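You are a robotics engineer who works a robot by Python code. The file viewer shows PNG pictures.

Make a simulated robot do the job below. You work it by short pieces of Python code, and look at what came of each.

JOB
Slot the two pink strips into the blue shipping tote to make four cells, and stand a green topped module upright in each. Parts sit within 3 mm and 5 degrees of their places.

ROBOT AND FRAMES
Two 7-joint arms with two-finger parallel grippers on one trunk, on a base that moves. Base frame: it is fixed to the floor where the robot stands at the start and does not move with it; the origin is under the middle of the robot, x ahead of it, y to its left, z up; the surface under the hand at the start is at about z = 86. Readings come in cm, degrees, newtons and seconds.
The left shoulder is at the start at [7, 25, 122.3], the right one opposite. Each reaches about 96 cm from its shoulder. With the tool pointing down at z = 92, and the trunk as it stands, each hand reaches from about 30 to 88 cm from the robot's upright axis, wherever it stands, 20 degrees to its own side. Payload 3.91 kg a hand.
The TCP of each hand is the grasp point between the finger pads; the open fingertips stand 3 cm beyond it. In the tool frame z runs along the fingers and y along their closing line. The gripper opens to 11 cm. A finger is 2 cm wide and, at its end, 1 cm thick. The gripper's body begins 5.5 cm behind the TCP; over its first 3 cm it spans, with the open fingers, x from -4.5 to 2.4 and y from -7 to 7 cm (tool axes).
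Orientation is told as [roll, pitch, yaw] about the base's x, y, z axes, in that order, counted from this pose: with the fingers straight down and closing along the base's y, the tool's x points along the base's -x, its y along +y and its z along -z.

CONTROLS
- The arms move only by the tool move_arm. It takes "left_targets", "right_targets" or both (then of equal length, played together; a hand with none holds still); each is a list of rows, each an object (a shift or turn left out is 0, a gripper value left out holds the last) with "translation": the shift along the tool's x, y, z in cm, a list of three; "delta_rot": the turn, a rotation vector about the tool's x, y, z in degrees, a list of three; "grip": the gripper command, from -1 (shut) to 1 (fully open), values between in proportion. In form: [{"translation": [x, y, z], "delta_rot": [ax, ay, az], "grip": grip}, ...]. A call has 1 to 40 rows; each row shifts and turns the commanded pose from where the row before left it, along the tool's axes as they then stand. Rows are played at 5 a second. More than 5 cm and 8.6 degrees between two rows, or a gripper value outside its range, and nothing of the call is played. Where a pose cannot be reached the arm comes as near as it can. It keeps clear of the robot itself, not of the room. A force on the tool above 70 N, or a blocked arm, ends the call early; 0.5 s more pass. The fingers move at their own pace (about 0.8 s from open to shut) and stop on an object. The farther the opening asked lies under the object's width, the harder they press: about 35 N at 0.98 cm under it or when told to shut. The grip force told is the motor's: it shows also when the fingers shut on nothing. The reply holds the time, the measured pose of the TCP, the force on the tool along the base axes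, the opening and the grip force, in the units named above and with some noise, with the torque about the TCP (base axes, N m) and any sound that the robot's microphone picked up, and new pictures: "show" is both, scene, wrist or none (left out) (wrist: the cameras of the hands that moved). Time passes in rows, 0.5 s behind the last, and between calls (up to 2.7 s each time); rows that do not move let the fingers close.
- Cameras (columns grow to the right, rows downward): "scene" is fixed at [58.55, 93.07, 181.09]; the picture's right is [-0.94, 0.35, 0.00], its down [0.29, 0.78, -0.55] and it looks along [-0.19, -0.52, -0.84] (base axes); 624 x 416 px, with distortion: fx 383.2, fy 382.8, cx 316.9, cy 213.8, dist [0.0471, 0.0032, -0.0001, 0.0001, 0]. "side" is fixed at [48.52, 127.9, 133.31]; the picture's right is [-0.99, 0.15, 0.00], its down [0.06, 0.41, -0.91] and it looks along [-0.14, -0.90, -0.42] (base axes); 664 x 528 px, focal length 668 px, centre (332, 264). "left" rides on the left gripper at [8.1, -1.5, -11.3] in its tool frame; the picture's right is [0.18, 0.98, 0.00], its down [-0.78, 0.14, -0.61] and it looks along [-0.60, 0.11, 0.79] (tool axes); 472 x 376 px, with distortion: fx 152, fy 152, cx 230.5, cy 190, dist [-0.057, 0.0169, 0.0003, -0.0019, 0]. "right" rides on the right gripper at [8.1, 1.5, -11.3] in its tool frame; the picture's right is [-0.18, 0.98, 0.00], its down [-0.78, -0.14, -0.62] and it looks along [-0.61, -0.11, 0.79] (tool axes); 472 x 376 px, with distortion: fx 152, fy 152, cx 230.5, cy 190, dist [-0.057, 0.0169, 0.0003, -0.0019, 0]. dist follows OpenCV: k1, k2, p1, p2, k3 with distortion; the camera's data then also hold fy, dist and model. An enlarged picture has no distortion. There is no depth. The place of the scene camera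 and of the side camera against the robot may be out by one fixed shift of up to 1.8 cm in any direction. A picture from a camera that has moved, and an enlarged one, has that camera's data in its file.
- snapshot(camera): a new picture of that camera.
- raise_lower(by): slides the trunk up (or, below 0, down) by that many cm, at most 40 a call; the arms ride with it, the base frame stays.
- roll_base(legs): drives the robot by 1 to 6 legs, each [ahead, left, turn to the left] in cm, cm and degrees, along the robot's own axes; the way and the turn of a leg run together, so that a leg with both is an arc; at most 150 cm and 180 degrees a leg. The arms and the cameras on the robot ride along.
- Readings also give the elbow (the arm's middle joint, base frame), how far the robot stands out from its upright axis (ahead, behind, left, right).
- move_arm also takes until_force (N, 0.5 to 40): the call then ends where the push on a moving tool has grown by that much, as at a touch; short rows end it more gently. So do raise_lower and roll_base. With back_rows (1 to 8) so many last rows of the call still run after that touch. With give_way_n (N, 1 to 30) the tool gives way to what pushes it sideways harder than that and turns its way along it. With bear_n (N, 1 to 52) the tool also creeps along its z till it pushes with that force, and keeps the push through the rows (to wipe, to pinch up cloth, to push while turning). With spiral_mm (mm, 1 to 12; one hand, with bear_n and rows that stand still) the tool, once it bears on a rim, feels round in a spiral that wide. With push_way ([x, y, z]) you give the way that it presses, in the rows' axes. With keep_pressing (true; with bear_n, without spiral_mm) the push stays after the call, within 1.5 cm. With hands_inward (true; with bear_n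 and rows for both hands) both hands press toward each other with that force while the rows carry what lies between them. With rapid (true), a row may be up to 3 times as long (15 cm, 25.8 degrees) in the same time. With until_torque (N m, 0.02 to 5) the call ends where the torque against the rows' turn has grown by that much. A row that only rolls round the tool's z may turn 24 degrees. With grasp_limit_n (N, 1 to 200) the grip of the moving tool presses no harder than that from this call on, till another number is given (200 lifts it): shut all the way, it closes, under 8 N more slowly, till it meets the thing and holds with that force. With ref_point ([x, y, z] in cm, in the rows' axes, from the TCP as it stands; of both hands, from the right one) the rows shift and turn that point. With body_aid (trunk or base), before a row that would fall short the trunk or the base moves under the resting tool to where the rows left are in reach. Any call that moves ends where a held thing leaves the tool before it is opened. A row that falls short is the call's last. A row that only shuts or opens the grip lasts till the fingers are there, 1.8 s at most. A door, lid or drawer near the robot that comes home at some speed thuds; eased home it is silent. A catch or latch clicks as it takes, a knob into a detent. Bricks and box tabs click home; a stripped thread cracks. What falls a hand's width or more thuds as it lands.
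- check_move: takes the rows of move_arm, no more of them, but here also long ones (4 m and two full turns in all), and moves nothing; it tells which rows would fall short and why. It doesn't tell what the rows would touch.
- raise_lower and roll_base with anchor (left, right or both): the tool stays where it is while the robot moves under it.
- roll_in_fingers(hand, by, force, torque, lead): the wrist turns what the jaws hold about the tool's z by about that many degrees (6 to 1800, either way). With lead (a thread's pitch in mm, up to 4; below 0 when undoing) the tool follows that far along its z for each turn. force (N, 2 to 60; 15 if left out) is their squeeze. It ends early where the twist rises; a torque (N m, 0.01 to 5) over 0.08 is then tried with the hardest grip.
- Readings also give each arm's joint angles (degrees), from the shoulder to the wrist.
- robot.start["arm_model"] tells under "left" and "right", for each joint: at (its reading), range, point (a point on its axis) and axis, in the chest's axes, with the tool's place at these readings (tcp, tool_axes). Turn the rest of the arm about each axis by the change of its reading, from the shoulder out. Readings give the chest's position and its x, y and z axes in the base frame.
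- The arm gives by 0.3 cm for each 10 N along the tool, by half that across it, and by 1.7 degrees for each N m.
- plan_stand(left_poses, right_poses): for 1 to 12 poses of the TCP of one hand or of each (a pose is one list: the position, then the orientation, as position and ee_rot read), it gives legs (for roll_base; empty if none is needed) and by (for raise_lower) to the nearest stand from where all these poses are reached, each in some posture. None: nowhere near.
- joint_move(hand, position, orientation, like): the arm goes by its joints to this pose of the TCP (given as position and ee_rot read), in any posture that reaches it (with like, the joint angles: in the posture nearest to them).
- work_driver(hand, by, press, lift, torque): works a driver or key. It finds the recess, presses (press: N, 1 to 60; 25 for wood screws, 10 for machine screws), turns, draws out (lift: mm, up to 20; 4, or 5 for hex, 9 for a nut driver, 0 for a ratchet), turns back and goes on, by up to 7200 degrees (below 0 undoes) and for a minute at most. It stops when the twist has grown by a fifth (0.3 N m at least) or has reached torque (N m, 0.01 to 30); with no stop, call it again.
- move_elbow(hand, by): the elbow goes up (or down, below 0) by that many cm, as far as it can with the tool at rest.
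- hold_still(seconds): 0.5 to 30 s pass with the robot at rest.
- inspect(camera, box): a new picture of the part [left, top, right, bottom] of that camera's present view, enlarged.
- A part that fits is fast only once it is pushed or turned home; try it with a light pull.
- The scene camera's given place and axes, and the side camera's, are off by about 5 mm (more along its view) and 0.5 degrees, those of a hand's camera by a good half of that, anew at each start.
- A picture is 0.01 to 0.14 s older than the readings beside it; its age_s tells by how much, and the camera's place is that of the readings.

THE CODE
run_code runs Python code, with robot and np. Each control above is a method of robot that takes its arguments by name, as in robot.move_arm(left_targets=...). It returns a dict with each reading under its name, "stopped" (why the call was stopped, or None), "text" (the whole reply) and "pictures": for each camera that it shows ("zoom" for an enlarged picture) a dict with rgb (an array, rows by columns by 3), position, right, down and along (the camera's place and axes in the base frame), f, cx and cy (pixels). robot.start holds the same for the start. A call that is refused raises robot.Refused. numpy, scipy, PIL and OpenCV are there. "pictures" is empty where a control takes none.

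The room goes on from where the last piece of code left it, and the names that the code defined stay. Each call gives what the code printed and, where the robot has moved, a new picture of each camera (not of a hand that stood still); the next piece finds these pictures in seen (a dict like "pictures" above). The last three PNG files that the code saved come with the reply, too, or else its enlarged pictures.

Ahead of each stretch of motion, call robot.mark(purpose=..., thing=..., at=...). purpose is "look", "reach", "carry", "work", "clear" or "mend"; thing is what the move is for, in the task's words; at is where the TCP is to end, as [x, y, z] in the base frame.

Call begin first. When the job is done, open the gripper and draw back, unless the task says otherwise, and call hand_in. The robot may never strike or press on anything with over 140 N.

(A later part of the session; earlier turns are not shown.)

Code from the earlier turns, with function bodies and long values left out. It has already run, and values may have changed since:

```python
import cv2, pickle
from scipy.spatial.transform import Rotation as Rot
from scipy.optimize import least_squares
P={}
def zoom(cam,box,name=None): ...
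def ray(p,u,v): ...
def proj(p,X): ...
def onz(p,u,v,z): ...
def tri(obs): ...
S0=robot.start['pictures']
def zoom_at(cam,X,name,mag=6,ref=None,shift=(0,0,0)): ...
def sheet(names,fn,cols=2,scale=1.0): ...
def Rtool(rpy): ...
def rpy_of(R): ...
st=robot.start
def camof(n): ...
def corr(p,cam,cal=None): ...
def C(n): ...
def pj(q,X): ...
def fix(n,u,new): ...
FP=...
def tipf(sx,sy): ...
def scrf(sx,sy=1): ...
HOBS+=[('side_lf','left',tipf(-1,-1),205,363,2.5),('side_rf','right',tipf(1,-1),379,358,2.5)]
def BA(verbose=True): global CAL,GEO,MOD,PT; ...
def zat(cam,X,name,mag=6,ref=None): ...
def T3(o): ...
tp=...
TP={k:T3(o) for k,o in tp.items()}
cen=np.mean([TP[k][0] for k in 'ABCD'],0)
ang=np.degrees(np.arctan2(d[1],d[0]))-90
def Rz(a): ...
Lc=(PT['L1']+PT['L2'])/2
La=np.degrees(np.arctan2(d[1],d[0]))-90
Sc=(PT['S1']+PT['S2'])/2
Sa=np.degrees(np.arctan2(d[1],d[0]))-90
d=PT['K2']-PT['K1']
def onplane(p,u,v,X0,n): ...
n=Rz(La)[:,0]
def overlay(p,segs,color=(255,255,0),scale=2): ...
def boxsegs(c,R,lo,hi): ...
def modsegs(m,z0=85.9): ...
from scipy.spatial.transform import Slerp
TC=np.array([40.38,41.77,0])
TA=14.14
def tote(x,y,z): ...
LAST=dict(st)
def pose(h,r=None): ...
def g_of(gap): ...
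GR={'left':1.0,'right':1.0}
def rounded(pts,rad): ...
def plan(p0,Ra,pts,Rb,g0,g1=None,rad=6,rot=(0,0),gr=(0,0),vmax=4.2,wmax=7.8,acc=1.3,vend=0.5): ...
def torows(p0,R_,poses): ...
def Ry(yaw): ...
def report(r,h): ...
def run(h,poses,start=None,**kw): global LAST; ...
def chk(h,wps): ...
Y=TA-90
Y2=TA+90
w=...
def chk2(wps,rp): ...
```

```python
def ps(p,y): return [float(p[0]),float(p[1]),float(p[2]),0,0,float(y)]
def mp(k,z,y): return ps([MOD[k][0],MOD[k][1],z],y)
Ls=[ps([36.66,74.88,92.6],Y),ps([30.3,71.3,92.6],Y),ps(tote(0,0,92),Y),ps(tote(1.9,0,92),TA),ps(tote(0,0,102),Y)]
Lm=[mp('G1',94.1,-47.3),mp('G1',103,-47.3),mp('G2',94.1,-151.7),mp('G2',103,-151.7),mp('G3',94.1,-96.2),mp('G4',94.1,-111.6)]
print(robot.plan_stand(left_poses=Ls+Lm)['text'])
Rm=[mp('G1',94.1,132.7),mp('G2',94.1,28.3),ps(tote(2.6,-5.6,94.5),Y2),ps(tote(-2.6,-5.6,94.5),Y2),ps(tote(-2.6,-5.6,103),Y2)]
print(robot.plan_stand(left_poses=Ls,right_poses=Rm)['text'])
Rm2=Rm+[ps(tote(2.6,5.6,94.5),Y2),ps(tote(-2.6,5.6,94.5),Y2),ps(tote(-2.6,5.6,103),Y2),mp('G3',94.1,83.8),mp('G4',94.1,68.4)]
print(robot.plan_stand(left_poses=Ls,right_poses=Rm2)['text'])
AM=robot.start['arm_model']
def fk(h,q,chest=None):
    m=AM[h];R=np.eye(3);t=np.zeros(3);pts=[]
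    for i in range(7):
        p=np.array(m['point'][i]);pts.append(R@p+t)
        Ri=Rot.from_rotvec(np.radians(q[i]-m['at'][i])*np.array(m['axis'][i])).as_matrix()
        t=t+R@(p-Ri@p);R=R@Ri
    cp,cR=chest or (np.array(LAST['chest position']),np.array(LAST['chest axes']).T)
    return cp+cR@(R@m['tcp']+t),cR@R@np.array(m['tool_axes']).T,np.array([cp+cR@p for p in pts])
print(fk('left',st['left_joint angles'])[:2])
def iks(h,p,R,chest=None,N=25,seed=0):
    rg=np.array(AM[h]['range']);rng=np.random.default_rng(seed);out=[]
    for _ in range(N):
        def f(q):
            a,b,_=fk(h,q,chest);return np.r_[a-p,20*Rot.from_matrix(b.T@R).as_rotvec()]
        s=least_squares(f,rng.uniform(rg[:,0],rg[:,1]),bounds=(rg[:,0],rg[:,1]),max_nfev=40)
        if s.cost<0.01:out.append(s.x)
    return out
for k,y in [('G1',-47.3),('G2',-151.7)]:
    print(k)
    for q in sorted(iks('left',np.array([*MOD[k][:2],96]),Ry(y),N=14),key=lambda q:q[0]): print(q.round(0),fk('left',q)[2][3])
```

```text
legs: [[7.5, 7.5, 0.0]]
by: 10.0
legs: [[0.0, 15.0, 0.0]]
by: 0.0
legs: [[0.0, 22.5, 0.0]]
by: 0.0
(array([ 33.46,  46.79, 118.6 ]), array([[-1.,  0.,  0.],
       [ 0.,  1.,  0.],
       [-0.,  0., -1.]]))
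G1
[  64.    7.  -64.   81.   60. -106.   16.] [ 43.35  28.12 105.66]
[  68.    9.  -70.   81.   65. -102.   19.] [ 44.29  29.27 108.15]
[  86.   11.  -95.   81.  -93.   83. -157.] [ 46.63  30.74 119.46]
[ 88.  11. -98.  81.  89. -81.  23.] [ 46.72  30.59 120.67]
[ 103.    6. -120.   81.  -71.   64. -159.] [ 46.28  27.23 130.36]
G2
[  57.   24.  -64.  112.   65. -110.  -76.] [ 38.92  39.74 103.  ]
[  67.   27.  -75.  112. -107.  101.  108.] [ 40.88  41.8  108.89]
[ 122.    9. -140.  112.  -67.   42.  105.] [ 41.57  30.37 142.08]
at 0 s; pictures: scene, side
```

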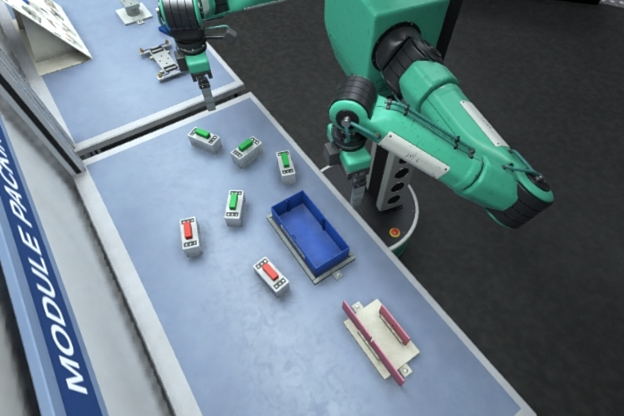

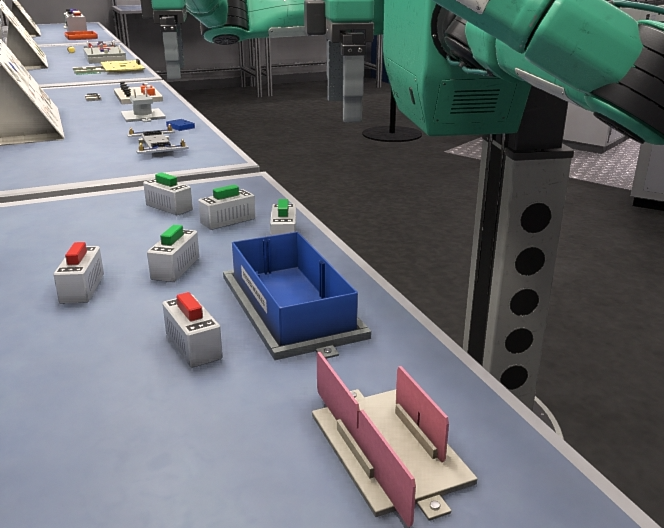

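```python
robot.mark(purpose='reach',thing='long pink strip',at=[36.66,74.88,92.6])
p0,R_=pose('left')
ps_=plan(p0,R_,[[36.66,74.88,104],[36.66,74.88,97.5]],Ry(Y),1,g_of(3.5),rad=[(12,5)],rot=(0,3),gr=(0,4))
print(len(ps_))
r=run('left',ps_,show='wrist');CMD={'left':ps_[-1][:2]}
print(r['text'])
```

```text
14
t 3.9 stopped None | pos [36.62, 74.76, 97.61] rot [0.0, 0.0, -75.8] F [0.4, 0.1, -0.2] M [0.0, 0.0, -0.01] gap 3.52 gf 0.1
time: 3.9
left_position: [36.62, 74.76, 97.61]
left_ee_rot: [0.0, 0.0, -75.8]
left_contact_force: [0.4, 0.1, -0.2]
left_moment: [0.0, 0.0, -0.01]
left_finger_gap: 3.52
left_grip_force: 0.1
left_joint angles: [-46.7, 73.6, 52.1, 89.3, 78.6, -93.8, -89.4]
left_elbow: [0.42, 63.51, 114.76]
right_position: [56.12, 6.77, 116.94]
right_ee_rot: [-0.1, 0.1, 0.0]
right_contact_force: [-0.2, 0.5, 0.7]
right_moment: [0.02, -0.01, 0.01]
right_finger_gap: 10.99
right_grip_force: 0.1
right_joint angles: [86.1, 4.0, -63.8, 84.8, 83.2, -115.3, 78.4]
right_elbow: [47.14, -25.97, 120.48]
left joints allow a turn about the tool's z of: [80.0, -270.0]
trunk travel left (down, up): [-65.8, 28.2]
robot x, y, heading: [0.18, 0.08, 0.0]
stands out: [60.7, 29.0, 84.9, 33.2]
chest position: [0.36, 0.29, 122.24]
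chest axes: [[1.0, 0.0, -0.003], [0.0, 1.0, -0.0025], [0.003, 0.0025, 1.0]]
at 4 s; pictures: scene, left, side
```

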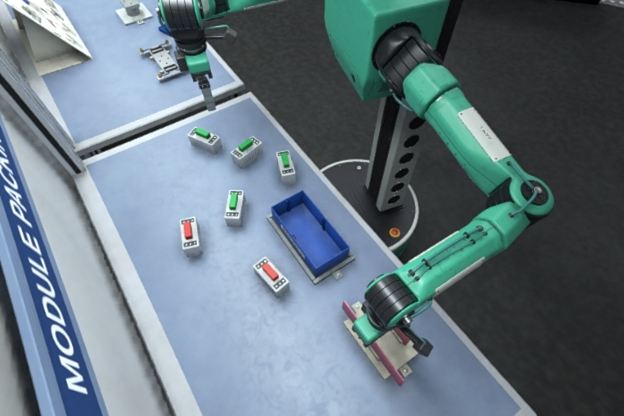

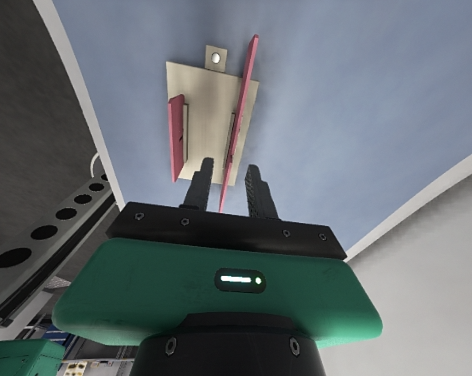

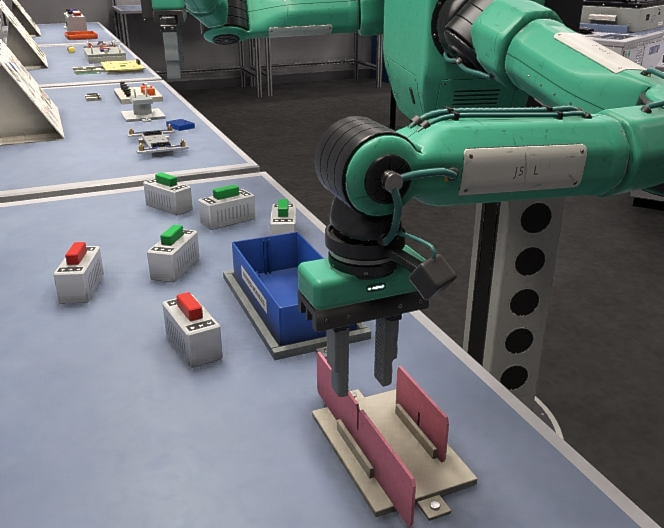

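```python
def stripsegs(c,R,hl,notch='top'):
    # c: middle of top edge; y along strip
    H=5.45
    if notch=='top': o=[(-hl+.3,0),(-.48,0),(-.2,-.6),(-.2,-2.78),(.2,-2.78),(.2,-.6),(.48,0),(hl-.3,0),(hl,-.58),(hl,-H+.58),(hl-.3,-H),(-hl+.3,-H),(-hl,-H+.58),(-hl,-.58)]
    else: o=[(-hl+.3,0),(hl-.3,0),(hl,-.58),(hl,-H+.58),(hl-.3,-H),(.48,-H),(.2,-H+.6),(.2,-2.67),(-.2,-2.67),(-.2,-H+.6),(-.48,-H),(-hl+.3,-H),(-hl,-H+.58),(-hl,-.58)]
    s=[]
    for x in(-.15,.15):
        V=[np.array(c)+R@np.array([x,y,z]) for y,z in o];s+=[(V[i-1],V[i]) for i in range(len(V))]
    return s
print(seen['left']['position'],r['pictures']['left']['position'])
zoom('left',[195,20,295,100],'left_a1');zoom('left',[175,135,285,222],'left_a2');zoom('side',[305,345,425,440],'side_a1')
for n in['left_a1','left_a2']:
    print(n,{k:proj(C(n),PT[k])[0] for k in['L1','L2','N1','N2','K2','S1']})
p0,R_=pose('left')
for n in ['left_a2','side_a1']:
    print(n,[proj(C(n),p0+R_@[sx*GEO['tx'],sy*(GEO['ty']-5.5+1.76),GEO['tz']])[0] for sy in(-1,1) for sx in (1,-1)])
sg=stripsegs(Lc,Rz(La),11.02)
sheet([overlay(C(n),sg) for n in['left_a1','left_a2']],'a.png')
sheet([overlay(C(n),[]) for n in['left_a1','left_a2']],'b.png')
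sheet(['side_a1'],'c.png',1)
```

```text
[ 33.02  82.21 108.98] [ 33.02  82.21 108.98]
left_a1 {'L1': array([124.61, 893.82]), 'L2': array([297.77,  90.9 ]), 'N1': array([175.83, 654.46]), 'N2': array([181.37, 621.53]), 'K2': array([109.44, 185.73]), 'S1': array([-73.43, 738.28])}
left_a2 {'L1': array([195.07, 356.69]), 'L2': array([ 364.78, -430.19]), 'N1': array([245.27, 122.12]), 'N2': array([250.7 ,  89.84]), 'K2': array([ 180.21, -337.25]), 'S1': array([  0.99, 204.26])}
left_a2 [array([179.45, 105.58]), array([169.91, 173.36]), array([327.94, 130.37]), array([308.24, 194.79])]
side_a1 [array([425.26, 233.04]), array([375.93, 173.59]), array([231.9 , 282.15]), array([186.47, 220.27])]
at 4 s; pictures: a.png, b.png, c.png
```

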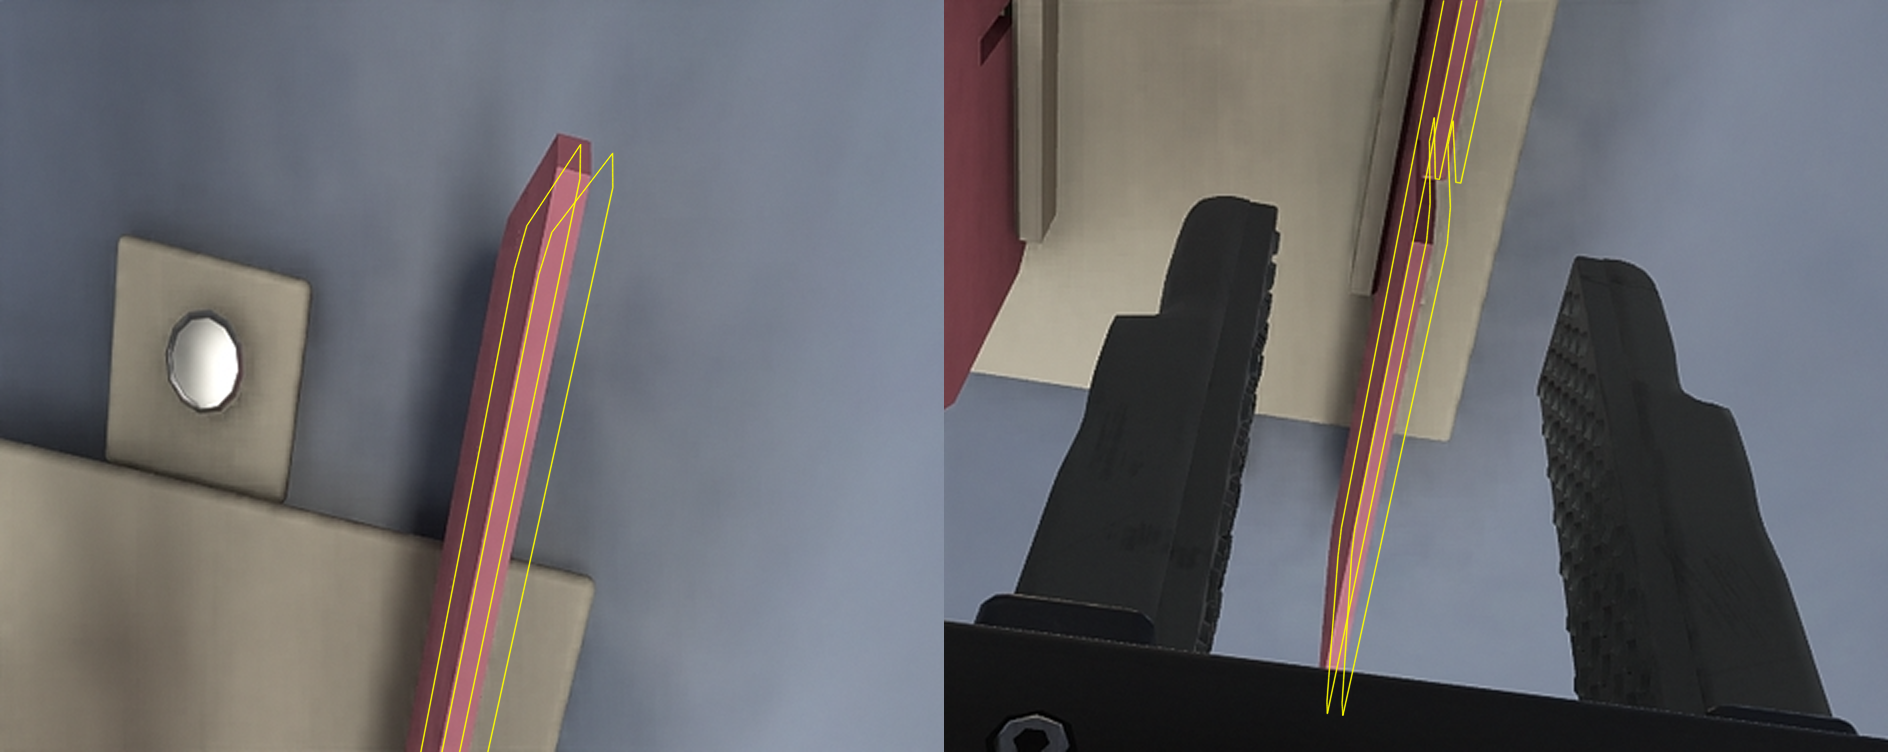

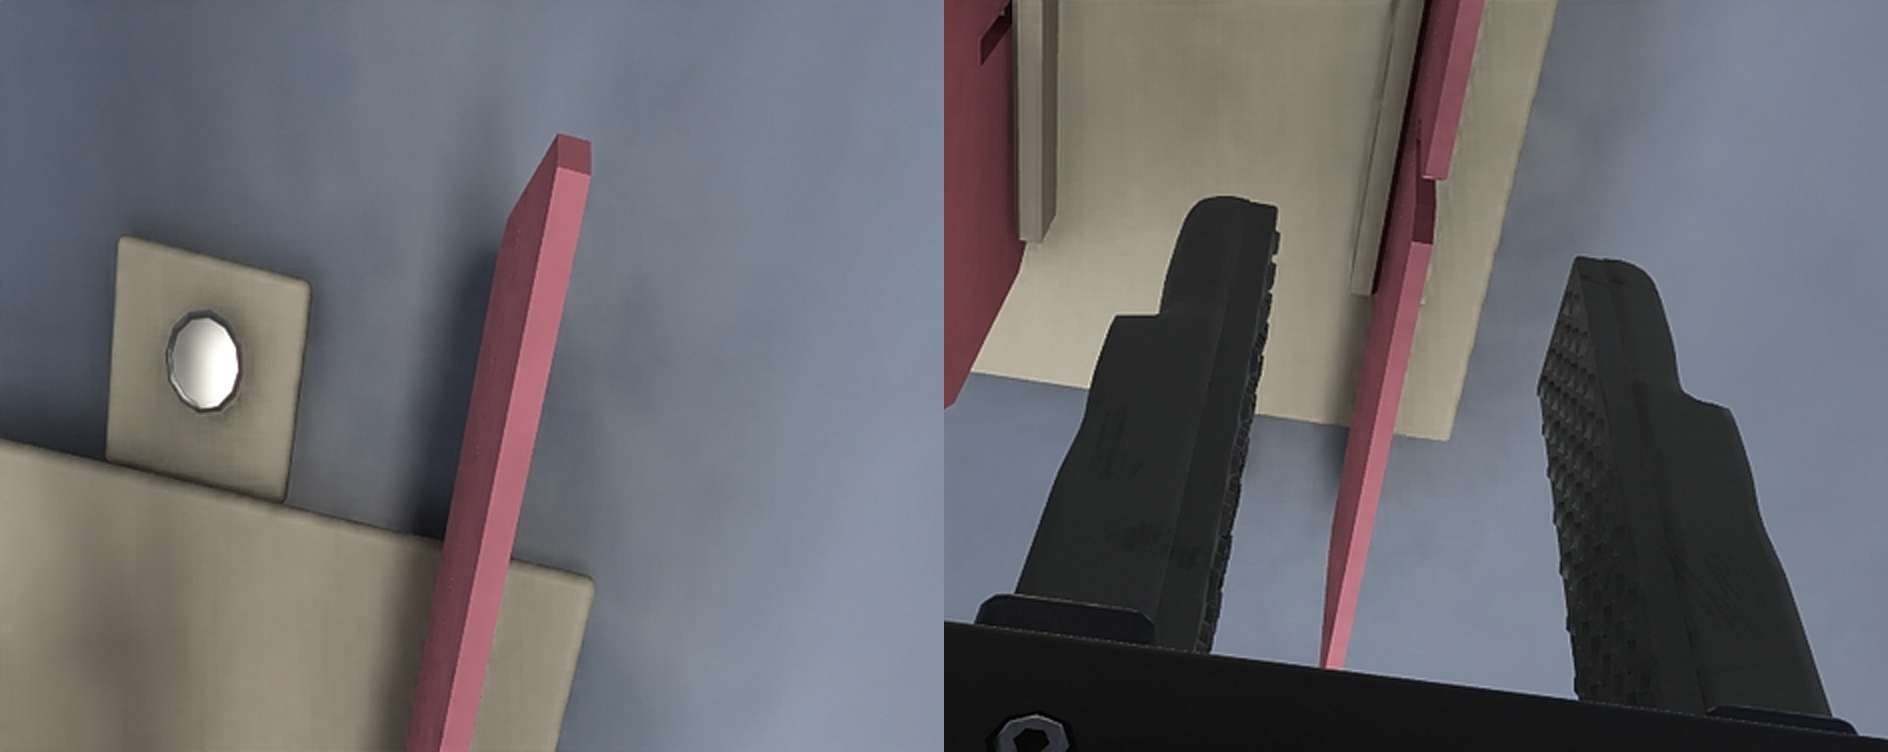

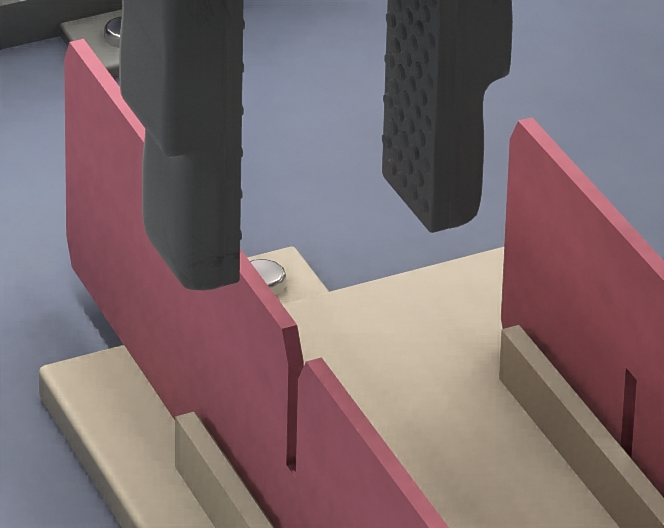

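```python
s_=robot.snapshot(camera='left');print(s_.keys(),s_['text'])
for nm,p in [('snap',s_['pictures']['left']),('a1',P['left_a1']),('start',S0['left']),('rstart',S0['right']),('rsnap',robot.snapshot(camera='right')['pictures']['right'])]:
    print(nm,p['position'].tolist(),p['right'].tolist(),p['down'].tolist(),p['along'].tolist(),p['age_s'])
r2=robot.hold_still(seconds=0.5);report(r2,'left');report(r2,'right')
p=robot.snapshot(camera='left')['pictures']['left'];print(p['position'].tolist(),p['along'].tolist())
print(fk('left',r2['left_joint angles'])[0],fk('right',r2['right_joint angles'])[0])
```

```text
dict_keys(['stopped', 'text', 'taken', 'pictures']) taken
snap [33.02, 82.21, 108.98] [0.9099, 0.4148, 0.001] [0.3264, -0.7176, 0.6152] [0.2559, -0.5594, -0.7884] 0.05
a1 [33.02, 82.21, 108.98] [0.9099, 0.4148, 0.001] [0.3264, -0.7176, 0.6152] [0.2559, -0.5594, -0.7884] 0.05
start [25.74, 45.64, 129.6] [-0.1774, 0.9841, -0.0002] [0.7769, 0.1402, 0.6138] [0.6042, 0.1087, -0.7895] 0.041
rstart [48.03, 8.23, 128.34] [0.1779, 0.984, -0.001] [0.7763, -0.1397, 0.6147] [0.6048, -0.1102, -0.7887] 0.029
rsnap [48.02, 8.23, 128.35] [0.178, 0.984, -0.0023] [0.7769, -0.1391, 0.614] [0.6039, -0.1111, -0.7892] 0.038
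t 4.4 stopped None | pos [36.63, 74.77, 97.6] rot [0.0, 0.0, -75.8] F [0.8, -0.9, 0.0] M [0.01, 0.0, -0.01] gap 3.52 gf 0.1
    left_mean force: [0.05, 0.26, 0.04]
    right_mean force: [0.41, 0.22, -0.13]
t 4.4 stopped None | pos [56.13, 6.78, 116.94] rot [-0.1, 0.1, 0.0] F [-0.8, -0.1, -0.2] M [0.01, 0.01, 0.01] gap 10.99 gf 0.0
    left_mean force: [0.05, 0.26, 0.04]
    right_mean force: [0.41, 0.22, -0.13]
[33.03, 82.22, 108.97] [0.2559, -0.5595, -0.7884]
[36.18 74.56 97.82] [ 55.69   6.51 117.06]
at 4 s; pictures: scene, side
```

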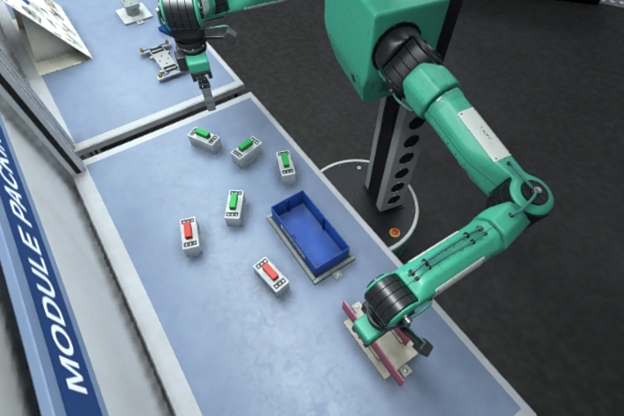

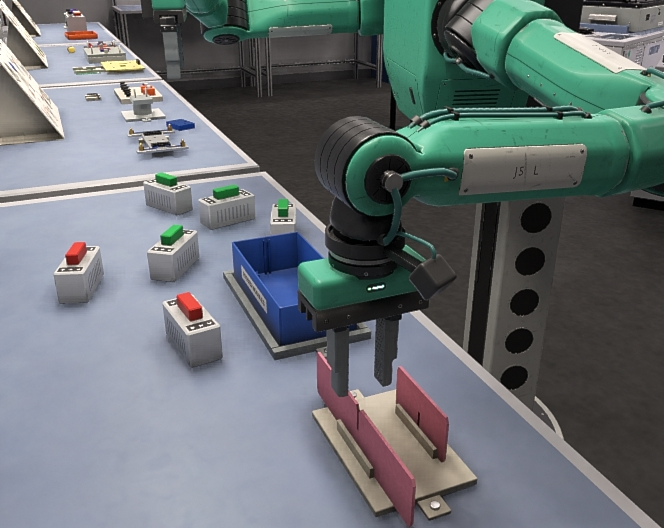

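```python
LAST=r2
def mountR(h):
    s=1 if h=='left' else -1;a=np.radians(10.3)*s;b=np.radians(37.9)
    right=np.array([np.sin(a),np.cos(a),0]);hd=np.array([-np.cos(a),np.sin(a),0])
    return np.stack([right,hd*np.cos(b)-np.array([0,0,np.sin(b)]),hd*np.sin(b)+np.array([0,0,np.cos(b)])],1)
def tcp_from(p,h):
    Rc=np.stack([p['right'],p['down'],p['along']],1);U,_,Vt=np.linalg.svd(Rc);R=U@Vt@mountR(h).T
    return np.array(p['position'])-R@np.array([8.1,-1.5 if h=='left' else 1.5,-11.3]),R
def true(h,pr=True):
    p,R=tcp_from(robot.snapshot(camera=h)['pictures'][h],h)
    if pr:print('cam-derived',h,p,rpy_of(R))
    return p,R
HP={h:tcp_from(S0[h],h) for h in('left','right')};HP['a']=tcp_from(P['left_a1'],'left')
for k in HP:print(k,HP[k][0],rpy_of(HP[k][1]))
FP['L2'].append(('left_a1',286.3,85.8));FP['K2'].append(('left_a1',101.8,180.3));FP['N2'].append(('left_a2',245.3,88.8));FP['N1'].append(('left_a2',239.3,120.8))
FP['L1'].append(('side_a1',77,41));FP['N1'].append(('side_a1',289,327));FP['N2'].append(('side_a1',315,359));FP['S1'].append(('side_a1',526,120))
def tipg(sx,sy,gap): return lambda g:[sx*g['tx'],sy*(g['ty']-5.495+gap/2),g['tz']]
HOBS+=[('left_a2','a',tipg(1,-1,3.52),166.3,102.8,2),('left_a2','a',tipg(1,1,3.52),316.3,128.3,2),('left_a2','a',tipg(-1,1,3.52),296.3,194.3,2),
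('side_a1','a',tipg(1,-1,3.52),431,232,2),('side_a1','a',tipg(-1,-1,3.52),383,174,2),('side_a1','a',tipg(1,1,3.52),239,283,2)]
BA()
def fit_tote():
    global TC,TA,TP
    TP={k:T3(o) for k,o in tp.items()}
    cen=np.mean([TP[k][0] for k in 'ABCD'],0)
    d=(TP['C'][0]+TP['D'][0]-TP['A'][0]-TP['B'][0]);TA=np.degrees(np.arctan2(d[1],d[0]))-90;TC=np.array([cen[0],cen[1],0])
    print('tote',cen,TA)
    for k,(X,e) in TP.items(): print(k,Rz(TA).T@(X-TC),e)
fit_tote()
Lc=(PT['L1']+PT['L2']+PT['N1']+PT['N2'])/4;d=PT['L2']-PT['L1'];La=np.degrees(np.arctan2(d[1],d[0]))-90;print('long',Lc,La,np.linalg.norm(d))
Sc=(PT['S1']+PT['S2'])/2;d=PT['S2']-PT['S1'];Sa=np.degrees(np.arctan2(d[1],d[0]))-90;print('short',Sc,Sa,np.linalg.norm(d), Rz(La).T@(Sc-Lc))
sheet([overlay(C(n),stripsegs(Lc,Rz(La),11.02),scale=1) for n in['left_a1','left_a2']],'a.png')
```

```text
left [ 33.84  47.12 118.3 ] [-0.02  0.03 -0.08]
right [ 56.14   6.72 117.04] [-0.06 -0.02  0.05]
a [36.48 74.72 97.69] [  0.07  -0.05 -75.79]
rms 0.5060270938381156
big ('left_a1', 'K2', array([1. , 1.8]))
big ('scene_K2', 'L2', array([ 1.03, -1.52]))
big ('scene_lf', 'left', array([-0.97,  1.78]))
big ('side_lf', 'left', array([0.09, 1.89]))
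scene [-1.09  0.43  0.56 -0.01  0.16 -0.35] [0.12 0.1  0.13 0.07 0.07 0.03]
side [-1.14 -0.66 -0.79 -0.13 -0.1  -0.15] [0.06 0.07 0.09 0.03 0.04 0.03]
left [ 0.16 -0.08  0.08 -0.22 -0.2  -0.24] [0.02 0.04 0.06 0.06 0.03 0.04]
right [ 0.09  0.04 -0.12  0.07  0.24 -0.11] [0.03 0.04 0.07 0.09 0.07 0.05]
{'tx': 0.979, 'ty': 5.594, 'tz': 2.95, 'sx': 0.551, 'sy': 7.219, 'sz': -4.92, 'ma': 3.708, 'mb': 1.1, 'mz': 91.103}
G1 [ 60.75  -3.25 132.73] [0.04 0.05 0.26]
G2 [49.06  6.2  28.42] [0.03 0.04 0.21]
G3 [39.21 16.42 83.77] [0.03 0.03 0.18]
G4 [57.73 26.27 68.46] [0.03 0.03 0.2 ]
R1 [71.41 31.51 85.55] [0.03 0.04 0.23]
R2 [ 54.    50.84 112.16] [0.02 0.03 0.17]
T1 [36.95 55.31 86.75] [0.03 0.05 0.07]
K1 [35.48 65.07 86.73] [0.03 0.05 0.07]
K2 [30.98 82.91 86.72] [0.03 0.04 0.07]
L1 [39.28 64.53 92.39] [0.02 0.05 0.06]
L2 [34.02 85.27 92.36] [0.02 0.03 0.06]
N1 [36.78 74.37 92.35] [0.02 0.04 0.06]
N2 [36.5  75.31 92.32] [0.02 0.04 0.06]
S1 [31.03 68.58 92.36] [0.02 0.04 0.06]
S2 [28.73 77.74 92.34] [0.03 0.05 0.07]
tote [40.37 41.86 92.67] 14.119717595499026
A [  5.2  -11.19  92.7 ] [0.01 0.01]
B [ -5.2  -11.27  92.63] [0.06 0.02 0.09]
C [-5.21 11.22 92.68] [0.01 0.04 0.04]
D [ 5.21 11.24 92.67] [0.04 0.05 0.04]
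e1a [  0.52 -10.71  92.45] [0.05 0.04 0.09]
e1b [ -0.46 -10.63  92.42] [0.01 0.03 0.03]
e2a [ 0.46 10.59 92.33] [0.02 0.02]
e2b [-0.53 10.63 92.29] [0.02 0.02]
s1a [-4.63 -0.51 92.32] [0. 0.]
s1b [-4.64  0.31 92.27] [0.01 0.01]
s2a [ 4.61 -0.47 92.29] [0.02 0.05 0.04]
s2b [ 4.64  0.51 92.35] [0.03 0.   0.03]
floorB [ -5.05 -11.17  86.57] [0.01 0.01]
long [36.65 74.87 92.35] 14.210927230517783 21.38837461321072
short [29.88 73.16 92.35] 14.090405573016639 9.443040923316403 [-6.98 -0.   -0.  ]
at 4 s; pictures: a.png
```

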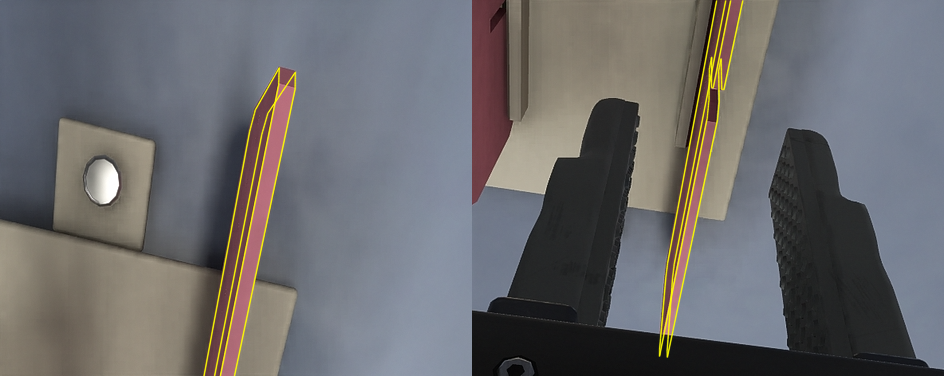

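```python
Y=14.15-90
s0=true('left')
ps_=plan(*s0,[[Lc[0],Lc[1],95.5],[Lc[0],Lc[1],92.65]],Ry(Y),GR['left'],g_of(1.8),rad=1,vmax=1.6,acc=0.6,vend=0.3)
ps_+=[(ps_[-1][0],ps_[-1][1],-1)]*2
r=run('left',ps_,start=s0)
s0=true('left')
zoom('left',[170,0,330,215],'left_b1');zoom('side',[305,345,445,528],'side_b1')
sheet([overlay(C(n),stripsegs(Lc,Rz(La),11.02),scale=1.5) for n in['left_b1','side_b1']],'a.png')
```

```text
cam-derived left [36.49 74.73 97.68] [  0.06  -0.06 -75.78]
t 6.5 stopped None | pos [36.73, 74.89, 92.72] rot [-0.4, -0.1, -75.7] F [-0.2, 0.1, 0.1] M [0.0, 0.0, -0.04] gap 0.23 gf 35.5
    left_mean force: [-0.11, 0.16, -0.05]
    right_mean force: [0.09, 0.15, -0.14]
cam-derived left [36.72 74.98 92.66] [ -0.45  -0.12 -75.67]
at 7 s; pictures: scene, left, side, a.png
```

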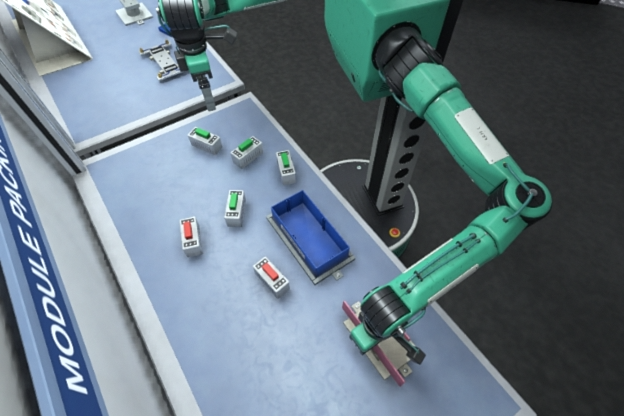

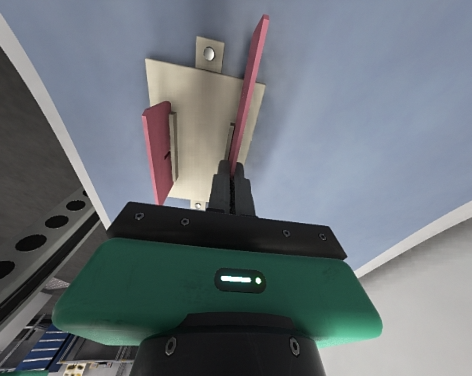

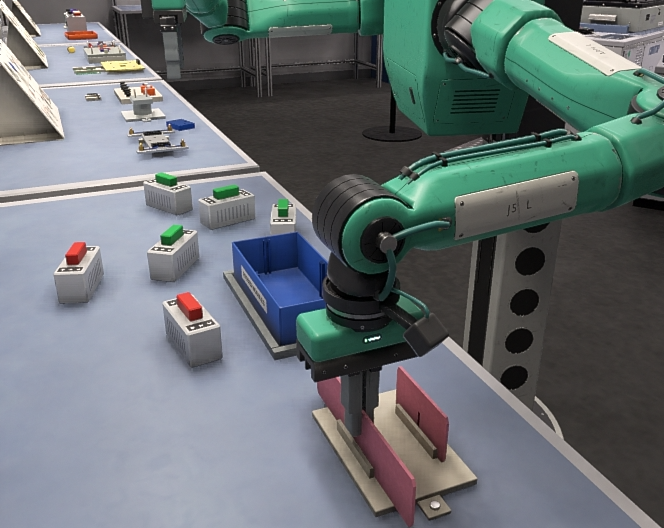

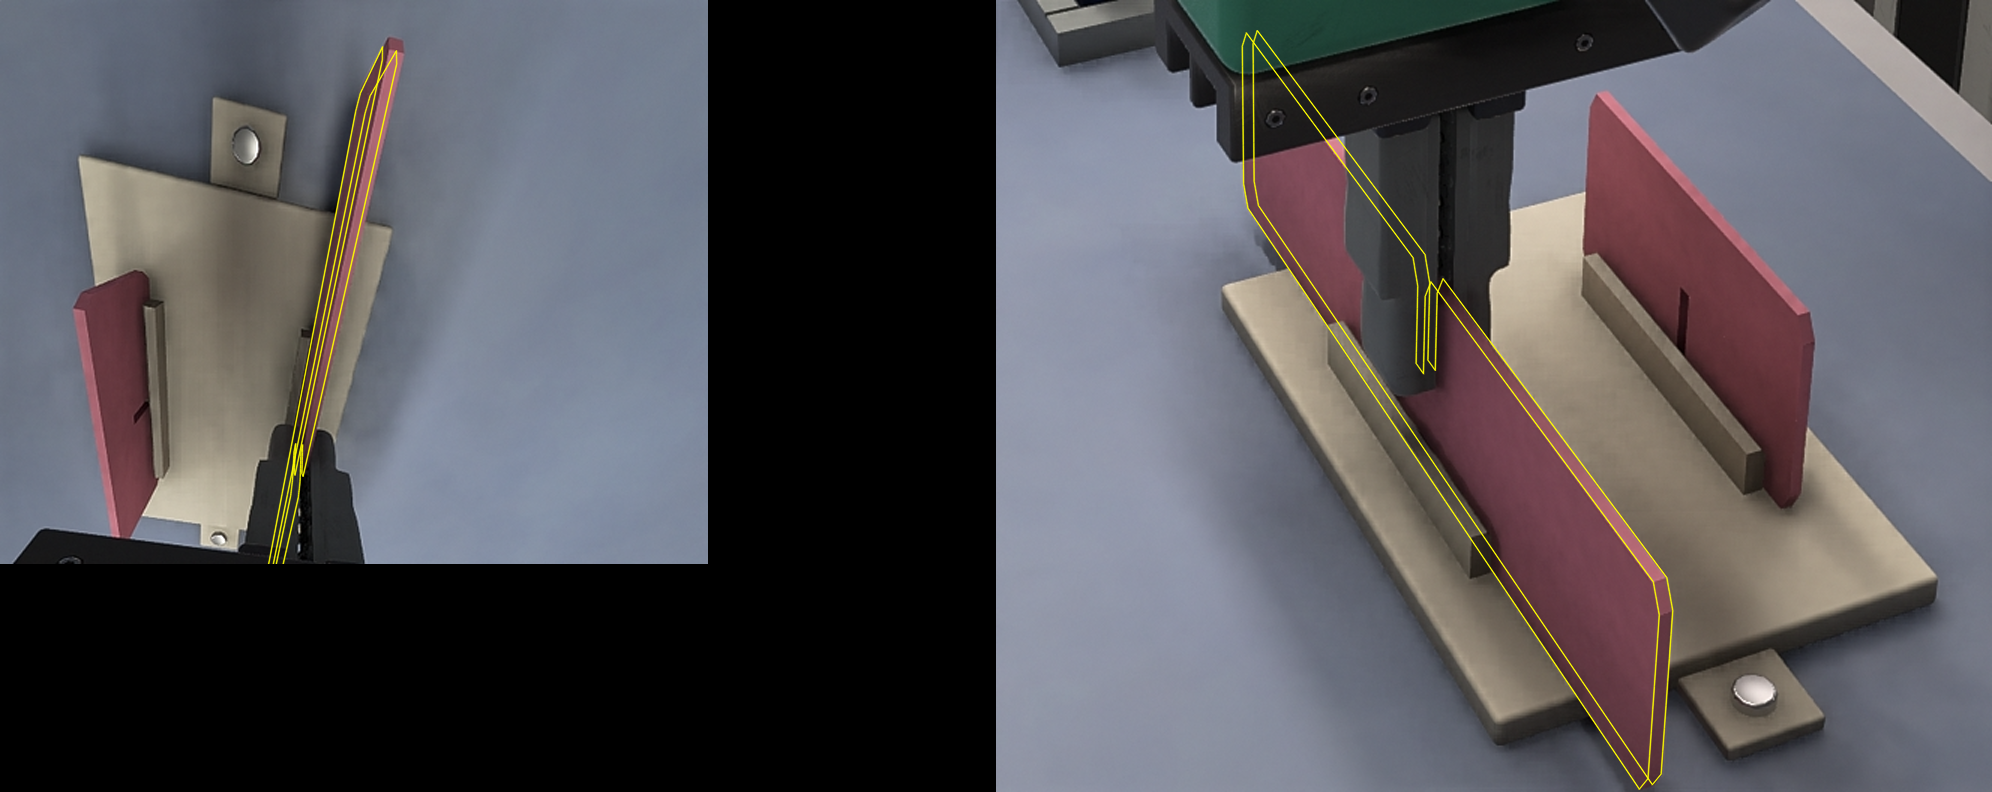

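```python
robot.mark(purpose='carry',thing='long pink strip',at=tote(0,0,92.25).tolist())
s0=(np.array([Lc[0],Lc[1],92.65]),Ry(Y))
ps_=plan(*s0,[[Lc[0],Lc[1],102],tote(0,0,102),tote(0,0,99.0)],Ry(Y-0.1),-1,rad=[(6,7),(7,2.5)],vmax=3.6,acc=0.9,vend=0.3)
r=run('left',ps_,start=s0);CMD['left']=ps_[-1][:2]
s0=true('left')
zoom('left',[205,20,295,110],'left_c1');zoom('left',[175,135,285,222],'left_c2');zat('side',[42.5,33,94],'side_c1',6);zat('side',[38,52,95],'side_c2',6);zat('scene',[42.5,33,94],'scene_c1',6);zat('scene',[38,52,95],'scene_c2',6)
sg=stripsegs(tote(0,0,98.7),Rz(TA),11.02)
sheet([overlay(C(n),sg,scale=1) for n in['side_c1','side_c2','scene_c1','scene_c2','left_c1','left_c2']],'a.png')
sheet(['side_c1','side_c2','scene_c1','scene_c2','left_c1','left_c2'],'b.png')
```

```text
t 9.9 stopped None | pos [40.38, 41.84, 99.02] rot [-0.2, -0.1, -76.2] F [-0.4, 0.2, 0.2] M [0.0, 0.0, -0.02] gap 0.23 gf 34.7
cam-derived left [40.37 41.95 98.98] [ -0.11  -0.08 -76.18]
at 10 s; pictures: scene, left, side, a.png, b.png
```

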